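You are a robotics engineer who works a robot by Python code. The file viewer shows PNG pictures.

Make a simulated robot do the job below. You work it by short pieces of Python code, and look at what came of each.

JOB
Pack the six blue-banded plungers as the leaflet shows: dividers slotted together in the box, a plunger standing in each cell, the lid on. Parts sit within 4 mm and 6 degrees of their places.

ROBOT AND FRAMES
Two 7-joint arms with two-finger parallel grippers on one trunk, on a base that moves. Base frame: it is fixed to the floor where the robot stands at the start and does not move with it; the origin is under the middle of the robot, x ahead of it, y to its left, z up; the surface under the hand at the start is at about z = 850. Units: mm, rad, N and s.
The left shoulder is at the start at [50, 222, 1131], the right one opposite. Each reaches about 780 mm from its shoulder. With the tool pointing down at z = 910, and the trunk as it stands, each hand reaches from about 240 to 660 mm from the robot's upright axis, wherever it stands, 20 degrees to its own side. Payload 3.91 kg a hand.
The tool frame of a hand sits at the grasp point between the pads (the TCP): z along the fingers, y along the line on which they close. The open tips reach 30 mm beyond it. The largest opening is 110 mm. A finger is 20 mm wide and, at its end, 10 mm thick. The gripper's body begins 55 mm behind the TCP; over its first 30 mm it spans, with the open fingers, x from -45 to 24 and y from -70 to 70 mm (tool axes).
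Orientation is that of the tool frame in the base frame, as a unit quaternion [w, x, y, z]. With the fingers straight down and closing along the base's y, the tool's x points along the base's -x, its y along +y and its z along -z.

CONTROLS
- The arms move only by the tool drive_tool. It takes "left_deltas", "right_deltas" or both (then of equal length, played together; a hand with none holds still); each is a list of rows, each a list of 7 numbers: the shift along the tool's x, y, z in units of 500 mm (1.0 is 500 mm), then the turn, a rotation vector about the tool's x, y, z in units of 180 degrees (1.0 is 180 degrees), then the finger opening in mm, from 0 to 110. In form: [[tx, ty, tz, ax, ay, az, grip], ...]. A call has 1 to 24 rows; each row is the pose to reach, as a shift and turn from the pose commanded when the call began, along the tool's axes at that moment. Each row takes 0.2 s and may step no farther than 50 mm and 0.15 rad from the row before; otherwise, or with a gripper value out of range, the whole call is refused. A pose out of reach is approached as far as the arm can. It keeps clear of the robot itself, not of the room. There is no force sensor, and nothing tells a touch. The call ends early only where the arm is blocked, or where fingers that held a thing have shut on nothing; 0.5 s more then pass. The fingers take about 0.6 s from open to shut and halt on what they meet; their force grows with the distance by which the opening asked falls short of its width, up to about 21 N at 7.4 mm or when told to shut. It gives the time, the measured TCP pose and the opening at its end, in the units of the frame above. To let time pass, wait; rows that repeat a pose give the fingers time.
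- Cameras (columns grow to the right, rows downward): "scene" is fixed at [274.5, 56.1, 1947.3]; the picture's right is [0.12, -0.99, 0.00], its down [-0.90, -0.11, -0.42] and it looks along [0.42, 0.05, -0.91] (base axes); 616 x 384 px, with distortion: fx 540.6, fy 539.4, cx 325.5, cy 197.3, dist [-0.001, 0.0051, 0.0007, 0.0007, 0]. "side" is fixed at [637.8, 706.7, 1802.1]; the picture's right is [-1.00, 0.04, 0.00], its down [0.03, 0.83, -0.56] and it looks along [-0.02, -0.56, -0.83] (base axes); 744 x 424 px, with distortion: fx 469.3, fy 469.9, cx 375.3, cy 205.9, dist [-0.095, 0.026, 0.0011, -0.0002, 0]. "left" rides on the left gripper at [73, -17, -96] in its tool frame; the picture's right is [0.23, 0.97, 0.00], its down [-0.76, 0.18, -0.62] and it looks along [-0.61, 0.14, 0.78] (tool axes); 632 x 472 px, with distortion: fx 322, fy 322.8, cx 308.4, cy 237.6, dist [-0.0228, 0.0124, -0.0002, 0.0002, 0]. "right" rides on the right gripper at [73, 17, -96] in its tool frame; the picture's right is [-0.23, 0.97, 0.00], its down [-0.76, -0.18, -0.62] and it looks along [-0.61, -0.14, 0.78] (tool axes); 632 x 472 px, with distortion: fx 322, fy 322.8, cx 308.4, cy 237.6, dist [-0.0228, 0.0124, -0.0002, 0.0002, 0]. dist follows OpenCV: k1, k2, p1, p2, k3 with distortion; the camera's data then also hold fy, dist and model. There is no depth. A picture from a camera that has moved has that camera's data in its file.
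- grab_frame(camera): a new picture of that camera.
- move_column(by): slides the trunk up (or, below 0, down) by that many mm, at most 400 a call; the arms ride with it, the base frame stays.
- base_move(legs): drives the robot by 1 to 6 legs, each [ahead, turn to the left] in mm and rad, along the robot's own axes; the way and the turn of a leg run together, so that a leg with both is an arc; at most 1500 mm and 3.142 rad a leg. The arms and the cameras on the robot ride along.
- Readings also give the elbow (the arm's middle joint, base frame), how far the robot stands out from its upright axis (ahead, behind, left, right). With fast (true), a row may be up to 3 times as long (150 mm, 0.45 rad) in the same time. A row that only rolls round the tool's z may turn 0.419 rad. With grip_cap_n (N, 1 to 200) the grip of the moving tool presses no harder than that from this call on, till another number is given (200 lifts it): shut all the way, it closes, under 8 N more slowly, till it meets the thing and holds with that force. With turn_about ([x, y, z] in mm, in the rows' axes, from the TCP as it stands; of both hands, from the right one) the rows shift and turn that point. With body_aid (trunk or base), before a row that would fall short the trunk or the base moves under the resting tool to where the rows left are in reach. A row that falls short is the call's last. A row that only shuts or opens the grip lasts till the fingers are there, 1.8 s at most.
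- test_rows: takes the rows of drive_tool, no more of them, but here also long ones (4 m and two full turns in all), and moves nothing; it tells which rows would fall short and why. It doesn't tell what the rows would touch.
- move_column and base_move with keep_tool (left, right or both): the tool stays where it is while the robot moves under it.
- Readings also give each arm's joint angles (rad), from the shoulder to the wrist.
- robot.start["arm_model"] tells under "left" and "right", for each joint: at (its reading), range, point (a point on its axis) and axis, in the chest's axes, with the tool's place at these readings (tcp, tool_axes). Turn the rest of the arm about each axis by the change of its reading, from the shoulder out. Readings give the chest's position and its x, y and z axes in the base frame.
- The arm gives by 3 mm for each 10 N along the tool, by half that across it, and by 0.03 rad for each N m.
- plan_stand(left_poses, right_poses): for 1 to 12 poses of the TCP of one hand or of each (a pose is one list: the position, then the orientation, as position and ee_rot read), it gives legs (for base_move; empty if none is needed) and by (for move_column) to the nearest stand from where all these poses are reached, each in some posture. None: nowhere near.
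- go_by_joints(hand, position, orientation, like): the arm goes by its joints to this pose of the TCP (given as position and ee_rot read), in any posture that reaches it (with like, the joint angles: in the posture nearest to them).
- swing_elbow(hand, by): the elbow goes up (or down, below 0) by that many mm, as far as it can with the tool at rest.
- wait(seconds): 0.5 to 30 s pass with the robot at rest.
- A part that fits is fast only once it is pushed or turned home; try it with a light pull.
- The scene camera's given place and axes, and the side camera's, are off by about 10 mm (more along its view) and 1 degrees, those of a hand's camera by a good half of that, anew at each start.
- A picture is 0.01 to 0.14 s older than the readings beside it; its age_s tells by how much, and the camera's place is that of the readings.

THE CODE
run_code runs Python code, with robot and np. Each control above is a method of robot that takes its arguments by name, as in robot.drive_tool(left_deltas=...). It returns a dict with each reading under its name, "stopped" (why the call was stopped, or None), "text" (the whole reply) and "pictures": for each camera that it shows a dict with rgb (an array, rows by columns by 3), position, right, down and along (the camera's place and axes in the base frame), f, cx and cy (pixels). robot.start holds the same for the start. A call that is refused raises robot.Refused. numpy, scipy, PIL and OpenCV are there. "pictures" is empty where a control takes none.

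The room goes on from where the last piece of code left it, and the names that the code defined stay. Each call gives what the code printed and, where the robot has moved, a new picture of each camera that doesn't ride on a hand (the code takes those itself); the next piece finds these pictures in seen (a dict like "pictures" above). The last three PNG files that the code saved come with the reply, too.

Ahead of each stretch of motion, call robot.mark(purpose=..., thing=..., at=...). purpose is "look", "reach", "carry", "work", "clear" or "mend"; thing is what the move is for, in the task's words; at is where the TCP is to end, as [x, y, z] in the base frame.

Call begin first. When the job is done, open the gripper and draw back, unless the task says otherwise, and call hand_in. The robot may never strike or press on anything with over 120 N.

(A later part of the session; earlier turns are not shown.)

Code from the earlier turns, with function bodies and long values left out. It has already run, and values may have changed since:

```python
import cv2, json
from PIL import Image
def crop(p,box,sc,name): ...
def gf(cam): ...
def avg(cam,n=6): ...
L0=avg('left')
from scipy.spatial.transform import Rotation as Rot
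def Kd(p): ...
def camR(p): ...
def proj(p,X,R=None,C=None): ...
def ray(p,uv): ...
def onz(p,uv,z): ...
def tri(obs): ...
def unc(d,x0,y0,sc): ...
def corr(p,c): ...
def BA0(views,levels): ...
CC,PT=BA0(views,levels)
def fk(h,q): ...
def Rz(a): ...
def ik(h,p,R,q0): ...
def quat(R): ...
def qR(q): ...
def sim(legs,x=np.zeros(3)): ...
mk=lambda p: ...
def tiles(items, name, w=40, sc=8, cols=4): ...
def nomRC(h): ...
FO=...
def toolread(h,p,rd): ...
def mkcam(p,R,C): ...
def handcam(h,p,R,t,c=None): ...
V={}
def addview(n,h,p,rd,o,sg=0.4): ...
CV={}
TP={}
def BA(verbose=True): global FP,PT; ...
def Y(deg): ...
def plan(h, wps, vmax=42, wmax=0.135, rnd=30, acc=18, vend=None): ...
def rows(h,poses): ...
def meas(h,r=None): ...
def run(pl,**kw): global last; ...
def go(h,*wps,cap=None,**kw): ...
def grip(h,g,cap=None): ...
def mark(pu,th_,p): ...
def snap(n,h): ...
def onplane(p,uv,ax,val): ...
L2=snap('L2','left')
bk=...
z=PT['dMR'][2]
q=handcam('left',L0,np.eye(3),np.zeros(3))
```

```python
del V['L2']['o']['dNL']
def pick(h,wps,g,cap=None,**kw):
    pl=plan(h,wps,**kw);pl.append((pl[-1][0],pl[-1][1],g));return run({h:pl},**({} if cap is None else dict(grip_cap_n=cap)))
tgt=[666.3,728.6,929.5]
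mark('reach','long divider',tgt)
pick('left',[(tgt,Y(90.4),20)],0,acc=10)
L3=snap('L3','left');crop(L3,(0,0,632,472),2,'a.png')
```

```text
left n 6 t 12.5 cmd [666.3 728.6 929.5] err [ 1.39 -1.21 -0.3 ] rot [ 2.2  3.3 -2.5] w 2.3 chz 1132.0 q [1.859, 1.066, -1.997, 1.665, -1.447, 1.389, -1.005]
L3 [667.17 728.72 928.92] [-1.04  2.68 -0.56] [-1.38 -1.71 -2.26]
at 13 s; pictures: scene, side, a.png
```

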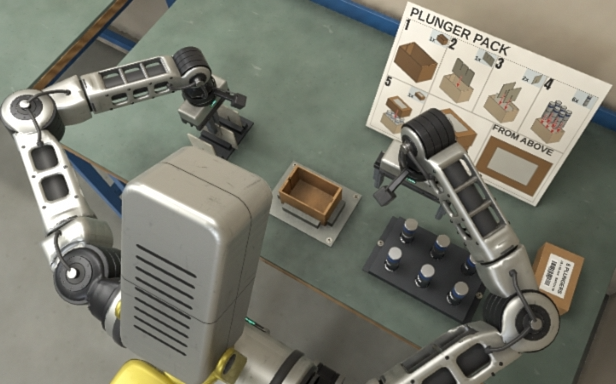

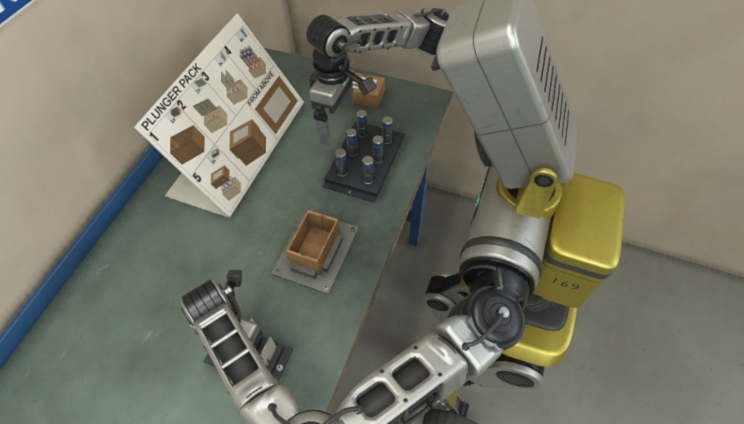

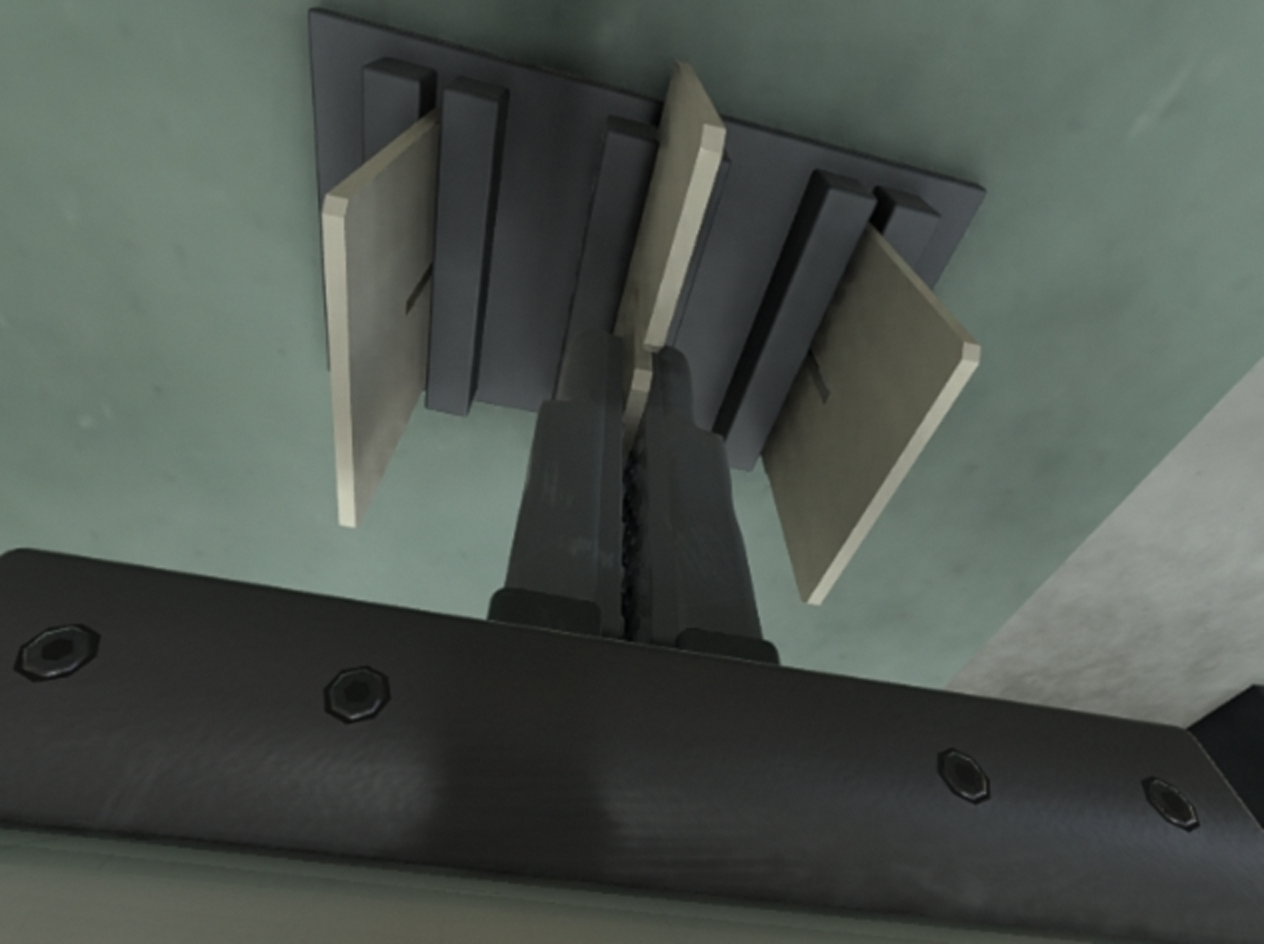

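```python
bk3=tiles([(L3,(x/2,y/2)) for x,y in [(335,208),(347,520),(712,140),(655,345),(970,355),(815,598),(312,14),(984,188),(640,382),(683,70),(410,308),(825,396)]],'b.png',w=30,sc=10)
tgt=[637.3,457.6,1008]
mark('carry','long divider',tgt)
go('left',([666.3,728.6,1015],None,0),(tgt,Y(90.6),0),rnd=45,acc=14)
L4=snap('L4','left');crop(L4,(0,0,632,472),2,'a.png')
```

```text
left n 12 t 15.4 cmd [ 637.3  457.6 1008. ] err [ 2.7  -0.37 -0.7 ] rot [0.  0.  1.2] w 2.3 chz 1131.4 q [1.948, 0.435, -1.824, 1.71, -1.243, 1.445, -0.344]
L4 [ 639.11  457.94 1007.42] [-1.78  1.43  0.24] [ 3.17 -0.26  0.49]
at 15 s; pictures: scene, side, b.png, a.png
```

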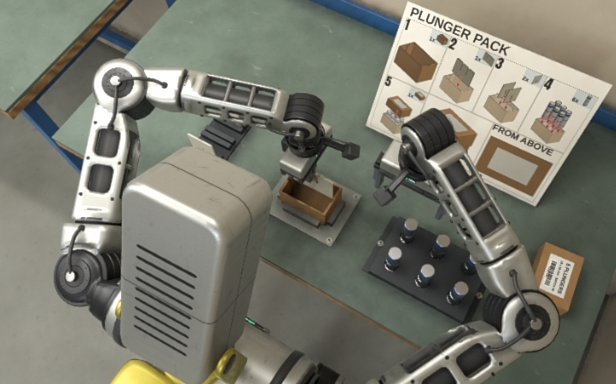

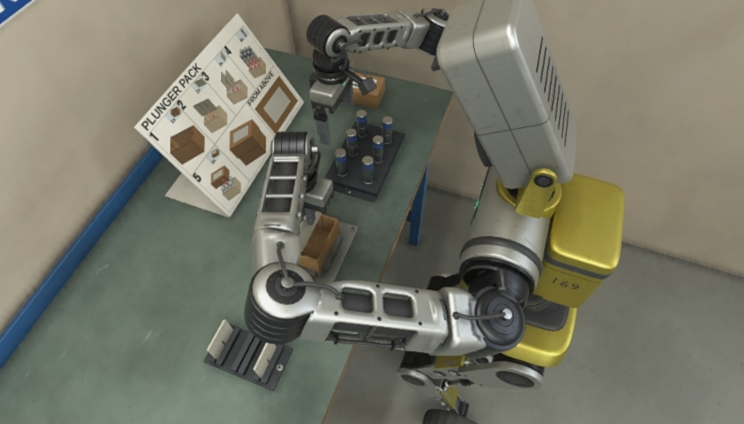

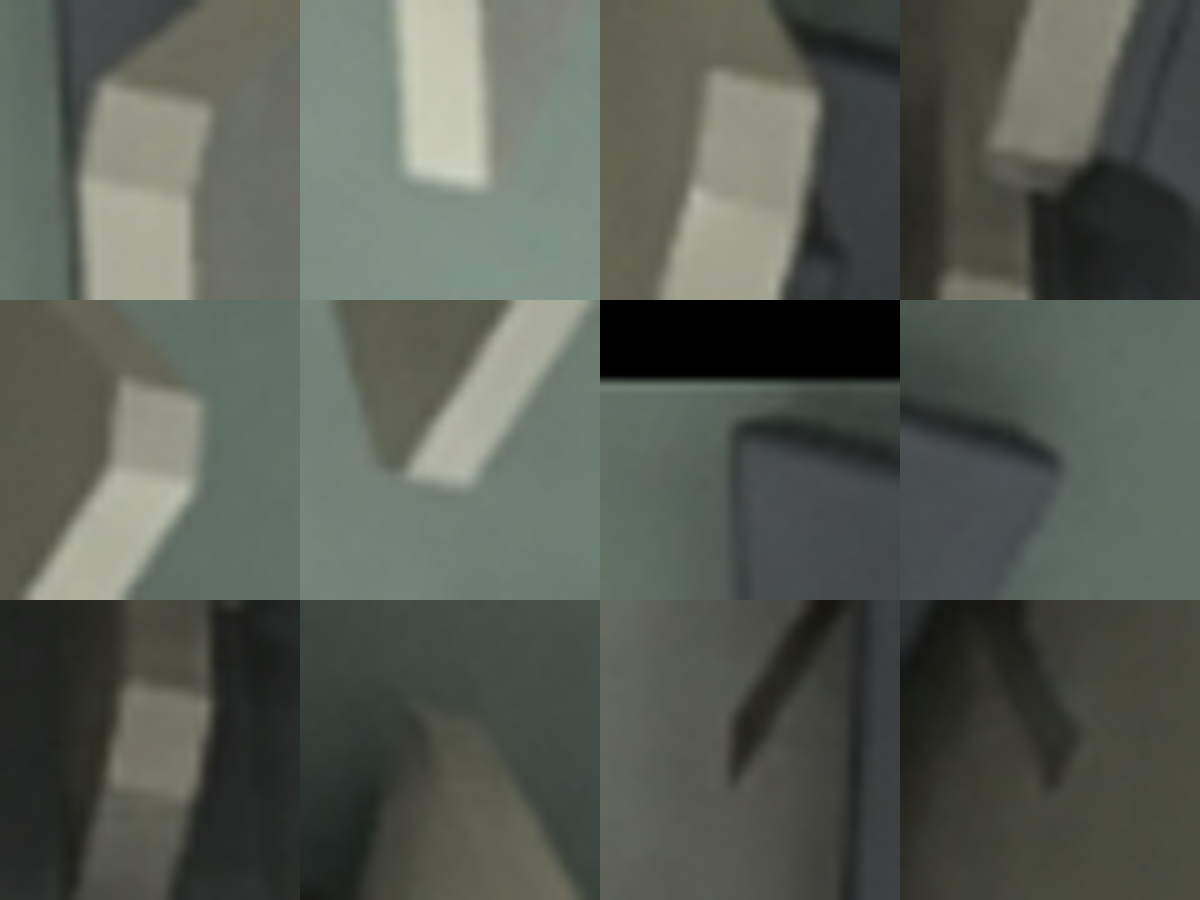

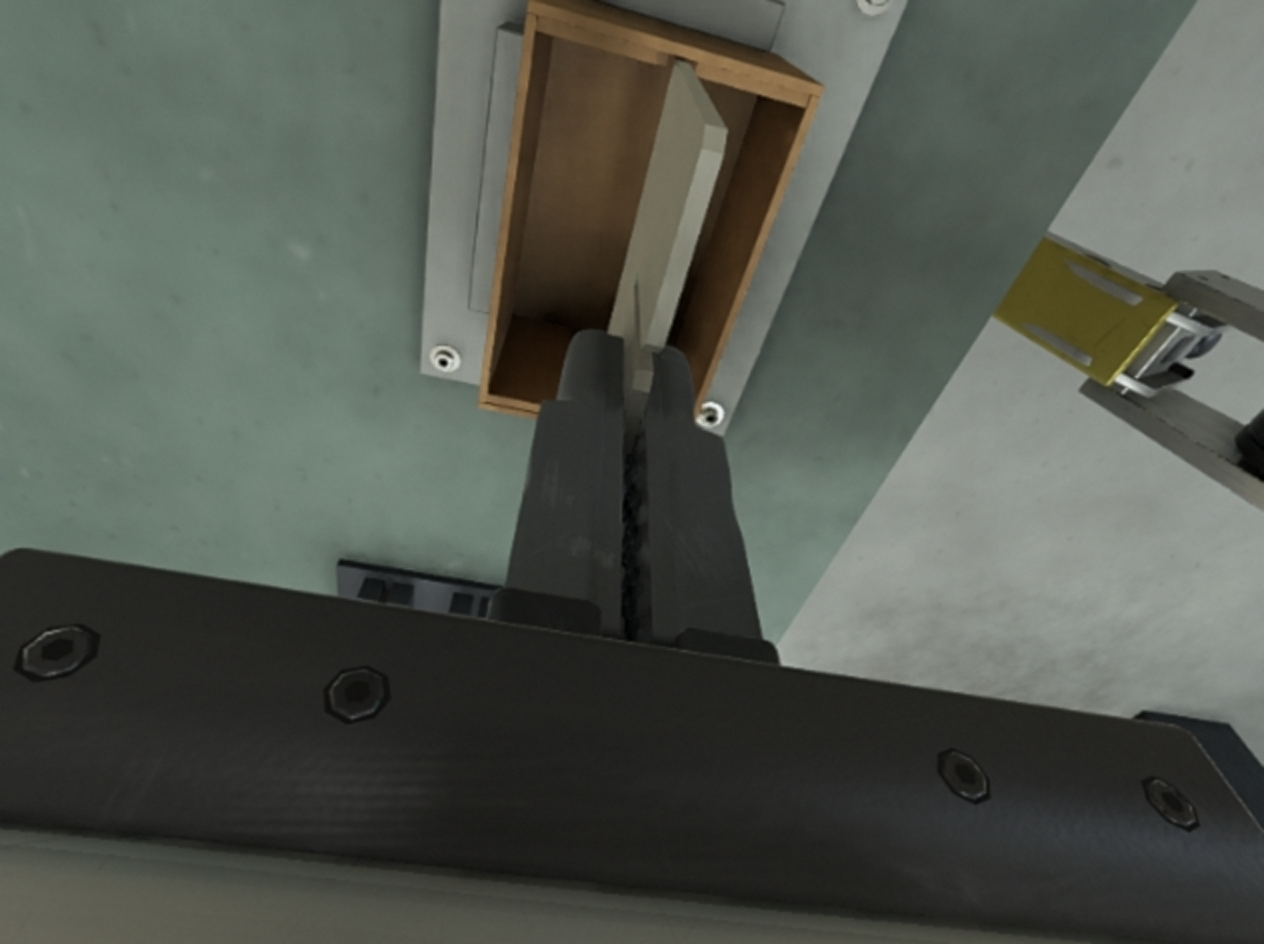

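```python
V['L3']['o']=dict(dFR=bk3(136,186),dFL=bk3(448,184),dNR=bk3(150,477),dNL=bk3(438,484),rFR=bk3(738,441),rNR=bk3(1061,473))
bk4=tiles([(L4,(x/2,y/2)) for x,y in [(535,18),(812,94),(486,402),(443,360),(712,416),(422,373),(726,434),(340,564),(712,140),(640,382),(655,345),(698,415)]],'b.png',w=30,sc=10)
crop(L4,(310,10,375,60),16,'a.png')
R2=gf('right');crop(R2,(400,0,632,130),5,'c.png')
```

```text
at 15 s; pictures: b.png, a.png, c.png
```

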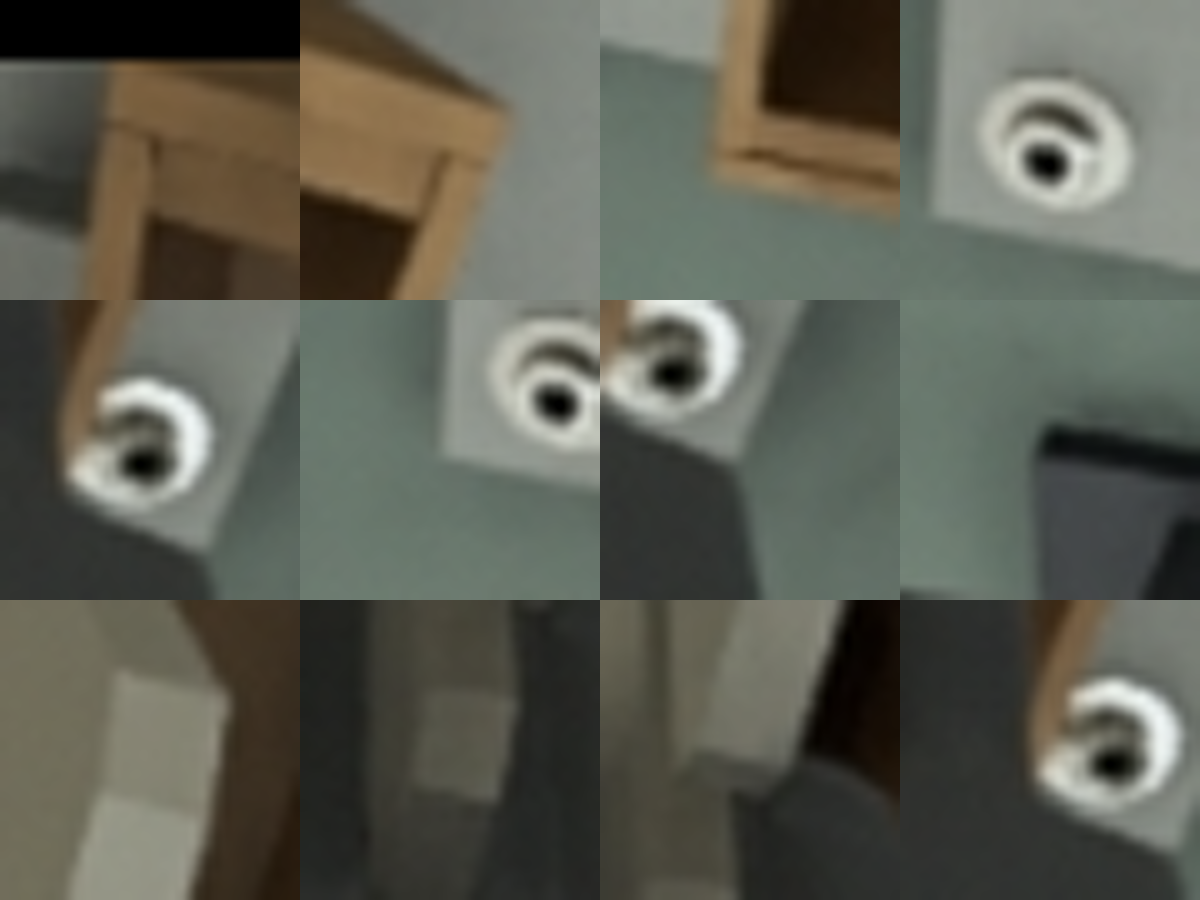

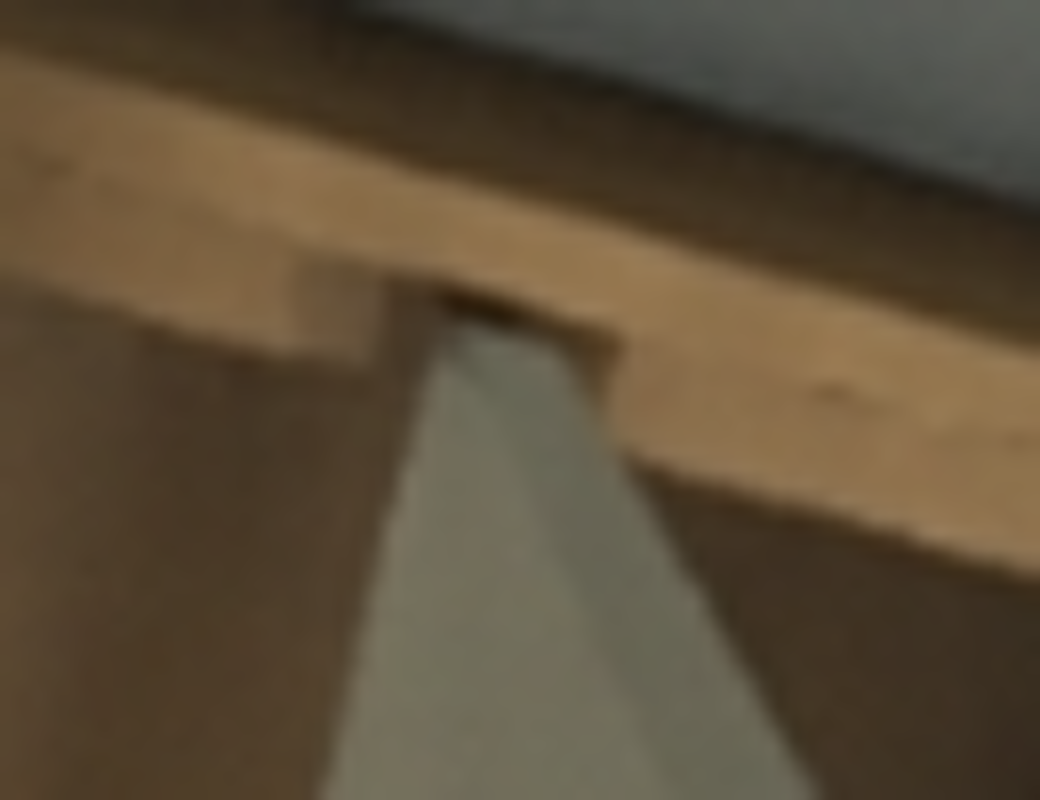

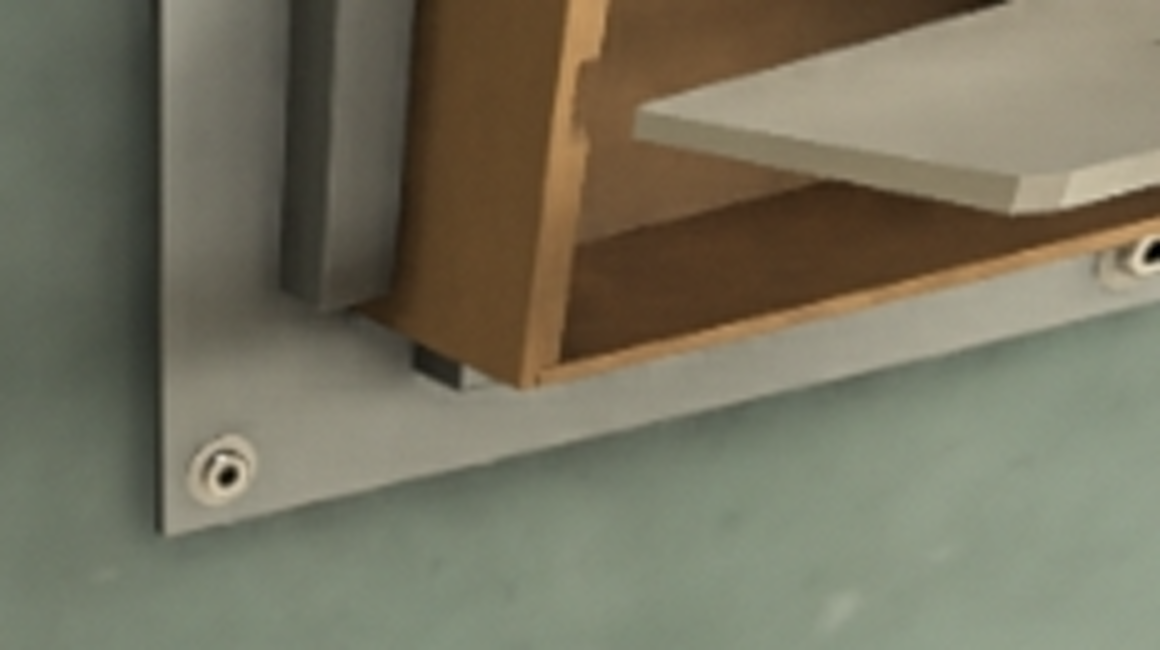

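```python
for n in ['S0','D0','L0']:
    for k in ['bFL','bFR','bNL','bNR']: V[n]['o'].pop(k,None)
for n in ['S0','D0','L1']:
    for k in ['dFL','dFR','dNL','dNR']: V[n]['o'].pop(k,None)
V['L4']['o']=dict(bFR=bk4(110,54),bNR=bk4(513,107),bFL=bk4(709,179),sFL=bk4(1047,164),sNL=bk4(142,463),cFL=bk4(440,456),rFR=bk4(1034,459),h1=bk4(173,682),h2=bk4(150,803),**unc(dict(h3=(505,332)),310,10,16))
V['R1']['o'].update(unc(dict(bFR=(520,390),sFR=(228,476),cFR=(163,537),sFL=(1154,250),h1=(1015,194),h2=(1067,190),h3=(634,122)),400,0,5))
FO={h:[(a,b,w+1.2,uv) for a,b,w,uv in FO[h]] for h in FO}
BA();print()
zb=PT['bFR'][2]
for k,xy in dict(inFR=(158,140),inNR=(446,152),inFL=(752,150),linFR=(147,213),linNR=(417,222),linFL=(762,108)).items(): print(k,onz(CV['L4'],bk4(*xy),zb))
for k,uv in unc(dict(g1=(300,252),g2=(625,340)),310,10,16).items(): print(k,onz(CV['L4'],uv,zb))
R,t=TP['L4']
for k in ['h1','h2','h3']: print(k,R.T@(PT[k]-t))
```

```text
rms 0.5612200353410612 finger [ 9.64  0.14 29.91]
scene [ 0.77 -7.07  8.2 ] [-0.2  -1.17 -0.29]
side [-2.06 -0.21 10.66] [ 0.38 -0.55  0.32]
left [ 0.11 -0.5   6.56] [-0.58 -0.41 -0.43]
right [-1.28 -0.47  8.26] [-0.07  0.31 -0.02]
S0 {}
D0 {}
L0 [ 216.15  264.62 1219.03] [-0.22  0.35 -0.13] [0.2  0.14 0.68] {}
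R0 [ 462.33   50.82 1091.77] [-0.14 -0.09  0.19] [ 0.17 -0.2   0.01] {}
L1 [ 510.93  549.19 1219.18] [-0.43  0.1   0.64] [-0.27 -0.26 -0.44] {'bFR': array([-1.3, -0.7])}
R1 [ 655.72  254.61 1090.67] [0.16 0.51 0.03] [0.04 0.12 0.03] {}
L2 [668.91 729.04 985.6 ] [ 0.61 -1.21 -0.28] [-0.07  0.05 -0.38] {}
L3 [667.33 728.76 929.03] [0.17 0.03 0.11] [ 0.09 -0.21  0.5 ] {}
L4 [ 638.91  457.98 1006.88] [-0.2   0.04 -0.54] [-0.22 -0.01  0.33] {}
bFL [674.5  514.62 917.27]; bFR [675.59 401.73 917.12]; bNR [603.   400.87 917.19]; cFL [707.26 547.79 853.6 ]; cFR [708.98 368.65 853.64]; cNL [568.37 546.61 853.72]; cNR [570.   367.54 853.73]; dFL [717.34 761.63 924.33]; dFR [717.81 697.59 924.39]; dML [666.03 781.32 925.12]; dMR [667.25 676.46 925.3 ]; dNR [615.61 696.79 924.5 ]; fBL [873.07 450.58 851.64]; fBR [878.03  28.19 851.61]; fTL [1024.32  452.05 1113.93]; fTR [1027.5    30.51 1113.93]; h1 [ 639.68  403.09 1001.43]; h2 [ 639.73  405.58 1004.23]; h3 [639.48 403.12 933.86]; lFL [789.08 -13.72 895.46]; lFR [794.66 -92.26 895.43]; lNL [669.43 -23.17 895.39]; lNR [ 677.21 -101.81  895.45]; pFL [665.57 237.43 940.27]; pFM [666.13 167.78 940.25]; pFR [666.59  97.47 940.32]; pNL [595.56 236.92 940.43]; pNM [595.81 167.08 940.36]; pNR [596.74  97.16 940.31]; rFR [746.61 684.1  853.2 ]; rNL [585.55 772.3  853.65]; rNR [586.71 682.66 853.35]; rs [594.5  728.66 855.31]; sFL [697.38 538.08 856.66]; sFR [698.81 379.19 856.4 ]; sNL [578.85 536.61 856.65]; sNR [580.15 377.9  856.49]; tL [630.78 280.73 855.11]; tR [632.02  53.98 855.32]; 
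inFR [672.88 404.21 917.12]
inNR [605.39 403.5  917.12]
inFL [671.97 511.87 917.12]
linFR [672.91 407.09 917.12]
linNR [605.5  406.65 917.12]
linFL [671.71 508.46 917.12]
g1 [644.24 404.17 917.12]
g2 [634.25 403.94 917.12]
h1 [54.9  -0.1   5.38]
h2 [52.4  -0.18  2.58]
h3 [54.96  0.06 72.95]
at 15 s; pictures: none, as the robot has not moved
```

```python
for n in ['S0','D0','L1']:
    for k in ['dML','dMR']: V[n]['o'].pop(k,None)
V['L2']['o'].pop('dFL')
V['L2']['o'].update(dFRc=bk(158,127),dNRc=bk(160,414),dFs=bk(1018,1098))
V['L3']['o'].update(dFRc=bk3(157,94),dNRc=bk3(163,390),dFs=bk3(732,785))
V['L1']['o'].update(unc(dict(dFs=(375,795),rFR=(95,765)),345,125,8))
BA();print()
for z in (925.4,926.4):
    print(z,[onz(CV['L2'],bk(*xy),z)[1].round(2) for xy in [(743,193),(1073,380),(1026,555),(122,845)]],[onz(CV['L2'],bk(*xy),z-2.5)[1].round(2) for xy in [(757,113),(1062,412),(1038,487),(157,726),(135,783),(1044,170)]])
    print([onz(CV['L2'],bk(*xy),z-2.5).round(2) for xy in [(158,127),(447,164)]],[onz(CV['L3'],bk3(*xy),z).round(2) for xy in [(136,186),(448,184),(150,477),(438,484)]])
def rect(p,u0,u1,v0,v1,z,sc=8):
    # top view: right = -v, down = -u
    vv,uu=np.meshgrid(v1-(np.arange(int((v1-v0)*sc))+.5)/sc,u1-(np.arange(int((u1-u0)*sc))+.5)/sc)
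    m=proj(p,np.stack([uu,vv,uu*0+z],-1)).astype(np.float32)
    return cv2.remap(p['rgb'],m[...,0],m[...,1],cv2.INTER_CUBIC)
ims=[rect(CV[n],595,685,395,520,PT['bFR'][2],5) for n in ['L4','L1','R1','S0']]
Image.fromarray(np.vstack([np.hstack(ims[:2]),np.hstack(ims[2:])])).save('a.png')
crop(R2,(500,0,560,45),18,'b.png')
```

```text
rms 0.5415690789319644 finger [ 9.64  0.11 29.91]
scene [ 0.43 -7.93  8.56] [-0.25 -1.15 -0.26]
side [-2.42 -0.04 10.77] [ 0.4  -0.53  0.33]
left [ 0.12 -0.46  6.65] [-0.56 -0.42 -0.42]
right [-1.22 -0.48  8.31] [-0.07  0.29 -0.02]
S0 {}
D0 {}
L0 [ 216.21  264.62 1219.13] [-0.16  0.35 -0.03] [0.31 0.03 0.64] {}
R0 [ 462.29   50.81 1091.81] [-0.18 -0.09  0.23] [ 0.2  -0.18 -0.02] {}
L1 [ 511.19  549.02 1219.07] [-0.16 -0.07  0.54] [-0.27 -0.31 -0.74] {'bFR': array([-1.3, -0.7])}
R1 [ 655.71  254.55 1090.67] [0.15 0.45 0.03] [ 0.02  0.12 -0.01] {}
L2 [668.66 729.34 985.52] [ 0.36 -0.91 -0.35] [-0.07 -0.08 -0.21] {}
L3 [667.23 728.97 929.1 ] [0.06 0.25 0.18] [-0.07 -0.12  0.49] {}
L4 [ 638.96  457.83 1006.82] [-0.16 -0.11 -0.6 ] [-0.24  0.02  0.39] {}
bFL [674.54 514.37 917.27]; bFR [675.61 401.58 917.13]; bNR [603.06 400.73 917.19]; cFL [707.32 547.54 853.55]; cFR [709.   368.48 853.6 ]; cNL [568.51 546.43 853.67]; cNR [570.06 367.39 853.69]; dFR [717.39 697.56 925.25]; dFRc [717.71 695.78 922.42]; dFs [715.24 729.88 889.88]; dNR [615.97 696.81 925.32]; dNRc [615.88 694.7  923.29]; fBL [873.15 450.24 851.45]; fBR [878.04  27.89 851.43]; fTL [1024.48  451.76 1113.68]; fTR [1027.55   30.24 1113.69]; h1 [ 639.72  402.99 1001.38]; h2 [ 639.77  405.48 1004.18]; h3 [639.52 402.99 933.82]; lFL [788.94 -13.85 895.53]; lFR [794.52 -92.39 895.49]; lNL [669.33 -23.26 895.46]; lNR [ 677.06 -101.91  895.52]; pFL [665.55 237.32 940.27]; pFM [666.1  167.67 940.25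]; pFR [666.55  97.37 940.32]; pNL [595.57 236.83 940.42]; pNM [595.79 167.   940.36]; pNR [596.7   97.08 940.32]; rFR [746.74 684.43 852.57]; rNL [585.87 772.14 853.29]; rNR [586.73 682.82 853.56]; rs [594.73 728.4  855.26]; sFL [697.44 537.85 856.62]; sFR [698.83 379.02 856.35]; sNL [578.96 536.42 856.61]; sNR [580.22 377.75 856.45]; tL [630.78 280.59 855.06]; tR [632.    53.87 855.28]; 
925.4 [np.float64(676.83), np.float64(706.77), np.float64(715.24), np.float64(750.72)] [np.float64(674.3), np.float64(709.11), np.float64(712.82), np.float64(744.52), np.float64(748.24), np.float64(783.3)]
[array([717.63, 695.65, 922.9 ]), array([717.31, 763.13, 922.9 ])] [array([717.33, 697.42, 925.4 ]), array([716.87, 760.47, 925.4 ]), array([615.98, 696.84, 925.4 ]), array([615.16, 760.08, 925.4 ])]
926.4 [np.float64(676.72), np.float64(706.45), np.float64(714.87), np.float64(750.11)] [np.float64(674.2), np.float64(708.78), np.float64(712.47), np.float64(743.97), np.float64(747.66), np.float64(782.5)]
[array([717.42, 695.41, 923.9 ]), array([717.1 , 762.45, 923.9 ])] [array([716.97, 697.02, 926.4 ]), array([716.52, 759.39, 926.4 ]), array([616.7 , 696.44, 926.4 ]), array([615.89, 759.01, 926.4 ])]
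at 15 s; pictures: a.png, b.png
```

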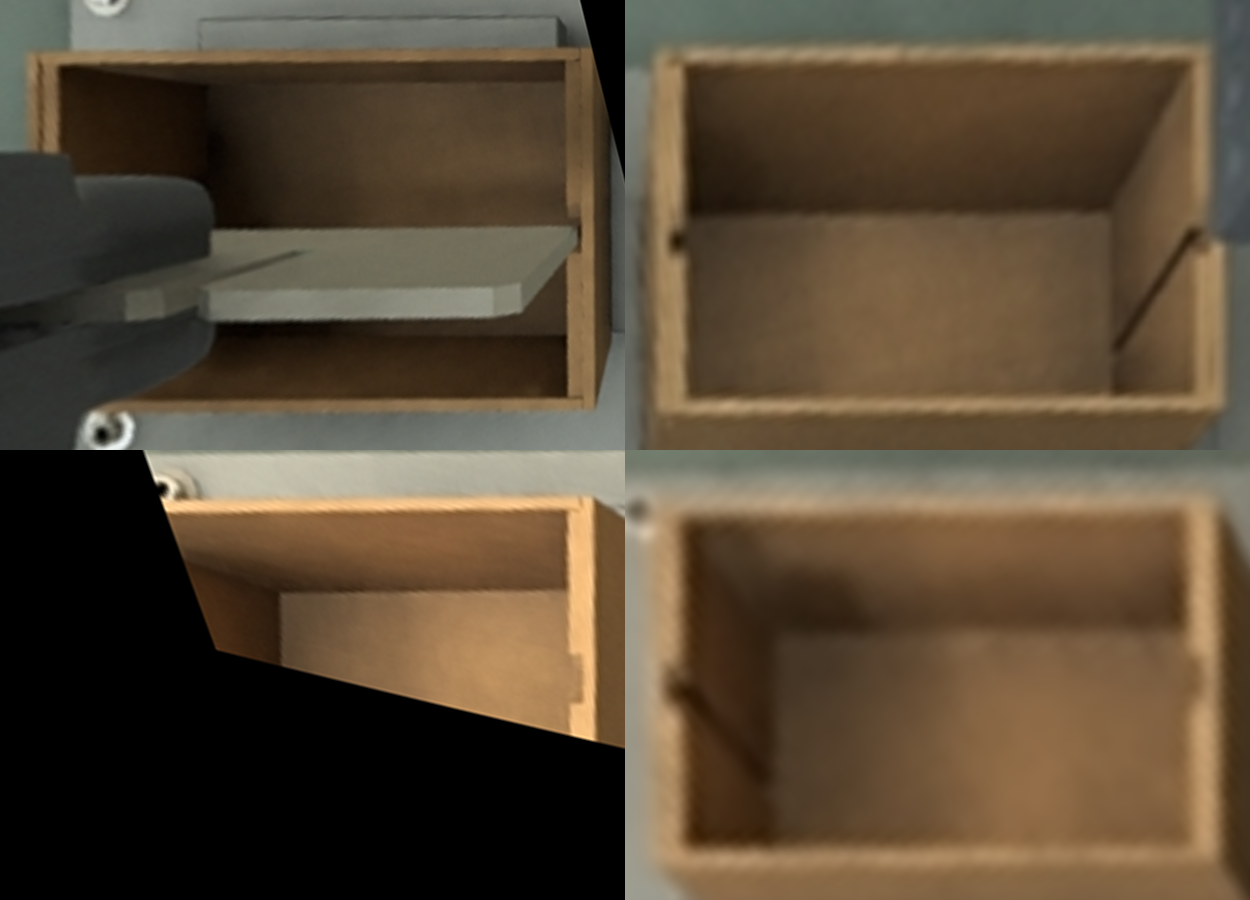

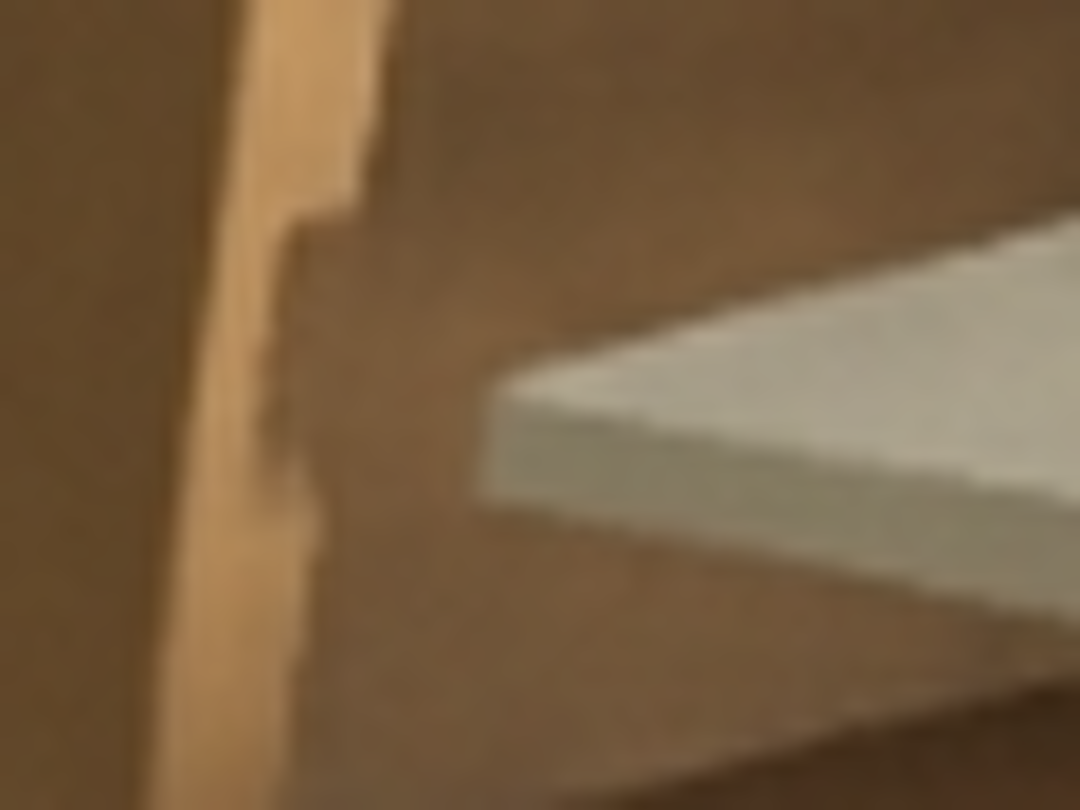

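```python
def Rx(d): return Rot.from_euler('x',d,degrees=True).as_matrix()
def Ry(d): return Rot.from_euler('y',d,degrees=True).as_matrix()
bot=np.array([0,0,73.]); R0_=Y(90.55); Rt=Rx(-2.5)@R0_
def at(b,R,off=None): return np.array(b,float)-R@(bot if off is None else off)
w1=at([637.1,456.8,926],Rt);w2=at([637.1,456.8,918.2],Rt);w3=at([637.1,459.0,917.7],Rt)
mark('carry','long divider',w3)
go('left',(w1,Rt,0,6),(w2,Rt,0,4),(w3,Rt,0,1.5),rnd=2,acc=5)
L5=snap('L5','left');R3=gf('right')
crop(L5,(250,0,430,225),5,'a.png');crop(R3,(490,0,560,50),16,'b.png')
```

```text
left n 7 t 17.1 cmd [637.1  462.18 990.63] err [ 1.99 -1.    0.27] rot [ 0.3 -0.2  4.9] w 2.3 chz 1131.4 q [1.908, 0.478, -1.831, 1.749, -1.276, 1.384, -0.347]
L5 [638.38 462.2  990.98] [-1.42  2.04  0.16] [ 0.5   1.09 -3.95]
at 17 s; pictures: scene, side, a.png, b.png
```

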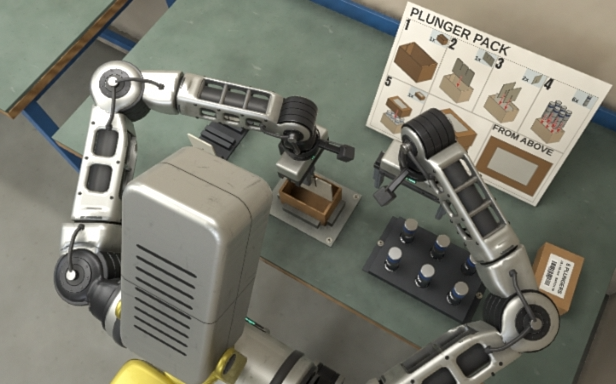

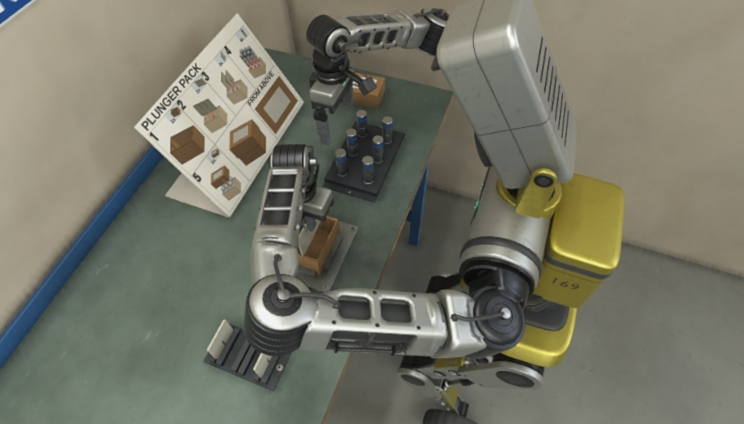

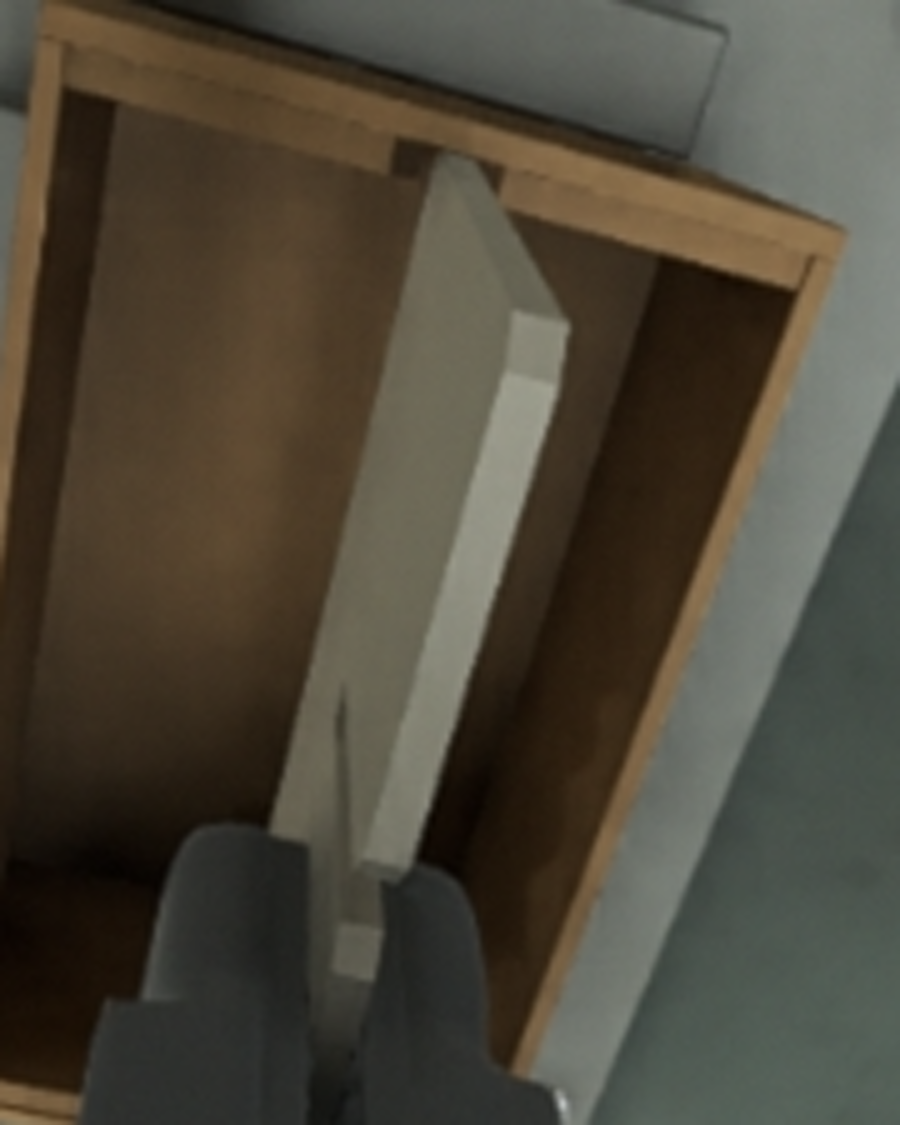

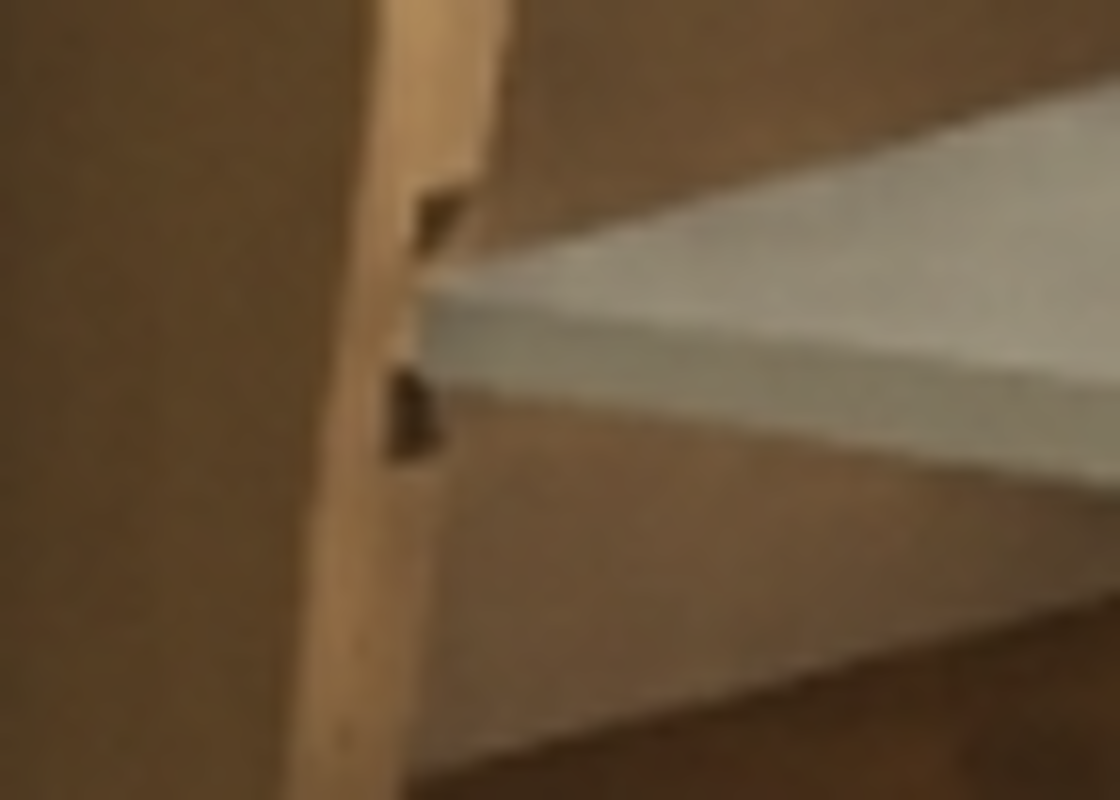

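```python
w1=at([637.2,459.1,914],R0_);w2=at([637.2,459.0,903],R0_)
mark('carry','long divider',w2)
go('left',(w1,R0_,0,6),(w2,R0_,0,6),rnd=2,acc=5)
L6=snap('L6','left');R3=gf('right')
crop(L6,(250,0,430,225),5,'a.png');crop(R3,(450,0,632,100),6,'b.png')
```

```text
left n 5 t 18.6 cmd [637.2 459.  976. ] err [ 1.72 -0.49  0.4 ] rot [0.  0.  3.8] w 2.3 chz 1131.8 q [1.902, 0.438, -1.873, 1.737, -1.293, 1.374, -0.332]
L6 [638.15 458.96 975.8 ] [-1.53  0.91 -1.21] [ 1.41  1.11 -1.94]
at 19 s; pictures: scene, side, a.png, b.png
```

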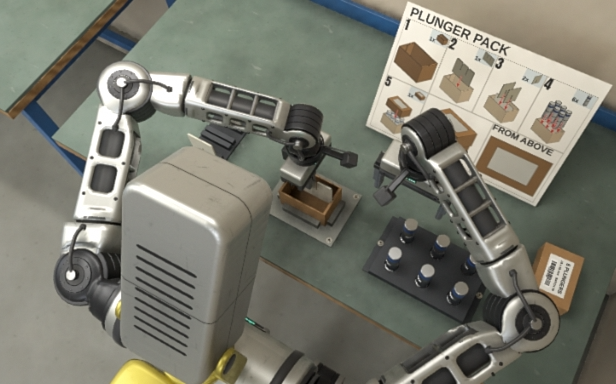

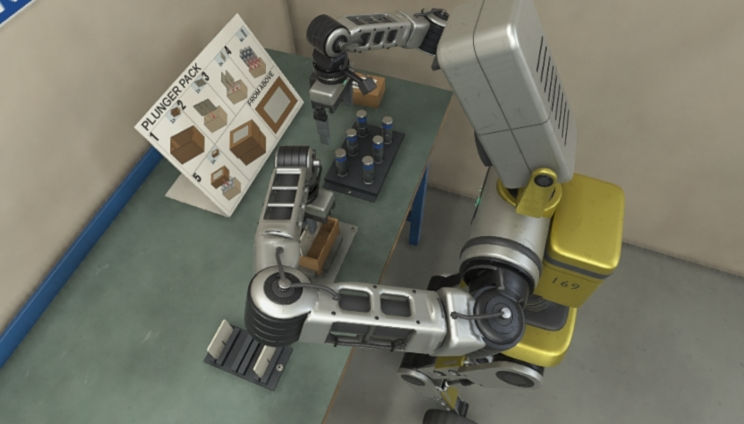

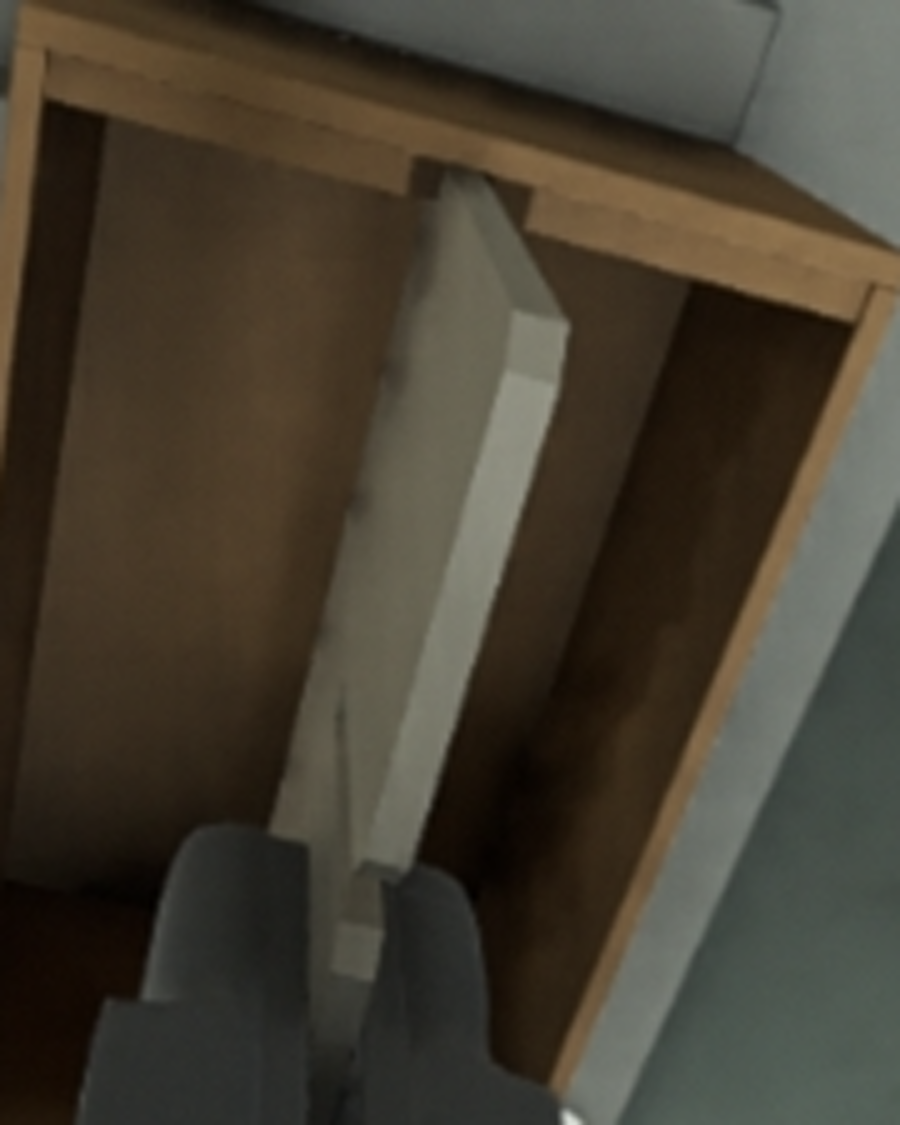

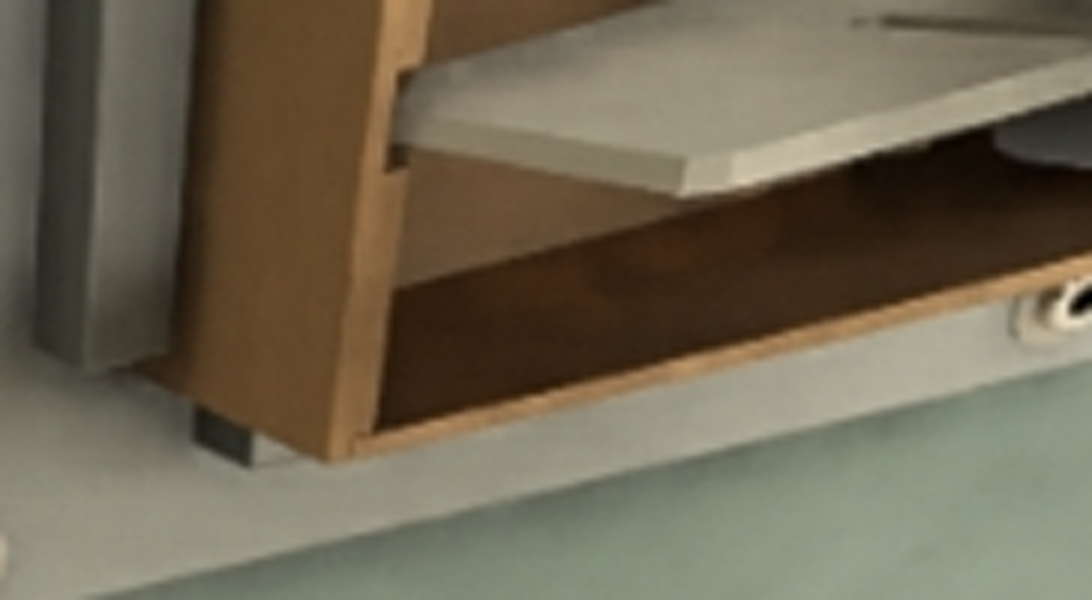

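```python
print('floor',onplane(CV['L1'],unc(dict(a=(315,742)),155,55,8)['a'],0,673.0),onplane(CV['R1'],(1210/2,55/2),0,672.1))
w2=at([637.3,458.9,854.8],R0_)
mark('work','long divider',w2)
go('left',(w2,R0_,0,12),acc=5)
L7=snap('L7','left');R3=gf('right')
crop(L7,(200,0,500,280),4,'a.png');crop(R3,(450,0,632,100),6,'b.png')
bk7=tiles([(L7,(356,70)),(L7,(320,191)),(L6,(356,70)),(L6,(320,191))],'c.png',w=30,sc=10)
```

```text
floor [673.   407.01 858.24] [672.1  504.94 864.26]
left n 6 t 20.1 cmd [637.3 458.9 927.8] err [0.8  0.24 5.2 ] rot [ 1.7 -1.1  2.1] w 2.3 chz 1131.7 q [1.824, 0.426, -1.916, 1.744, -1.379, 1.3, -0.305]
L7 [637.65 459.5  932.45] [-0.9   0.72 -1.11] [-0.04  0.67  1.08]
at 20 s; pictures: scene, side, a.png, b.png, c.png
```

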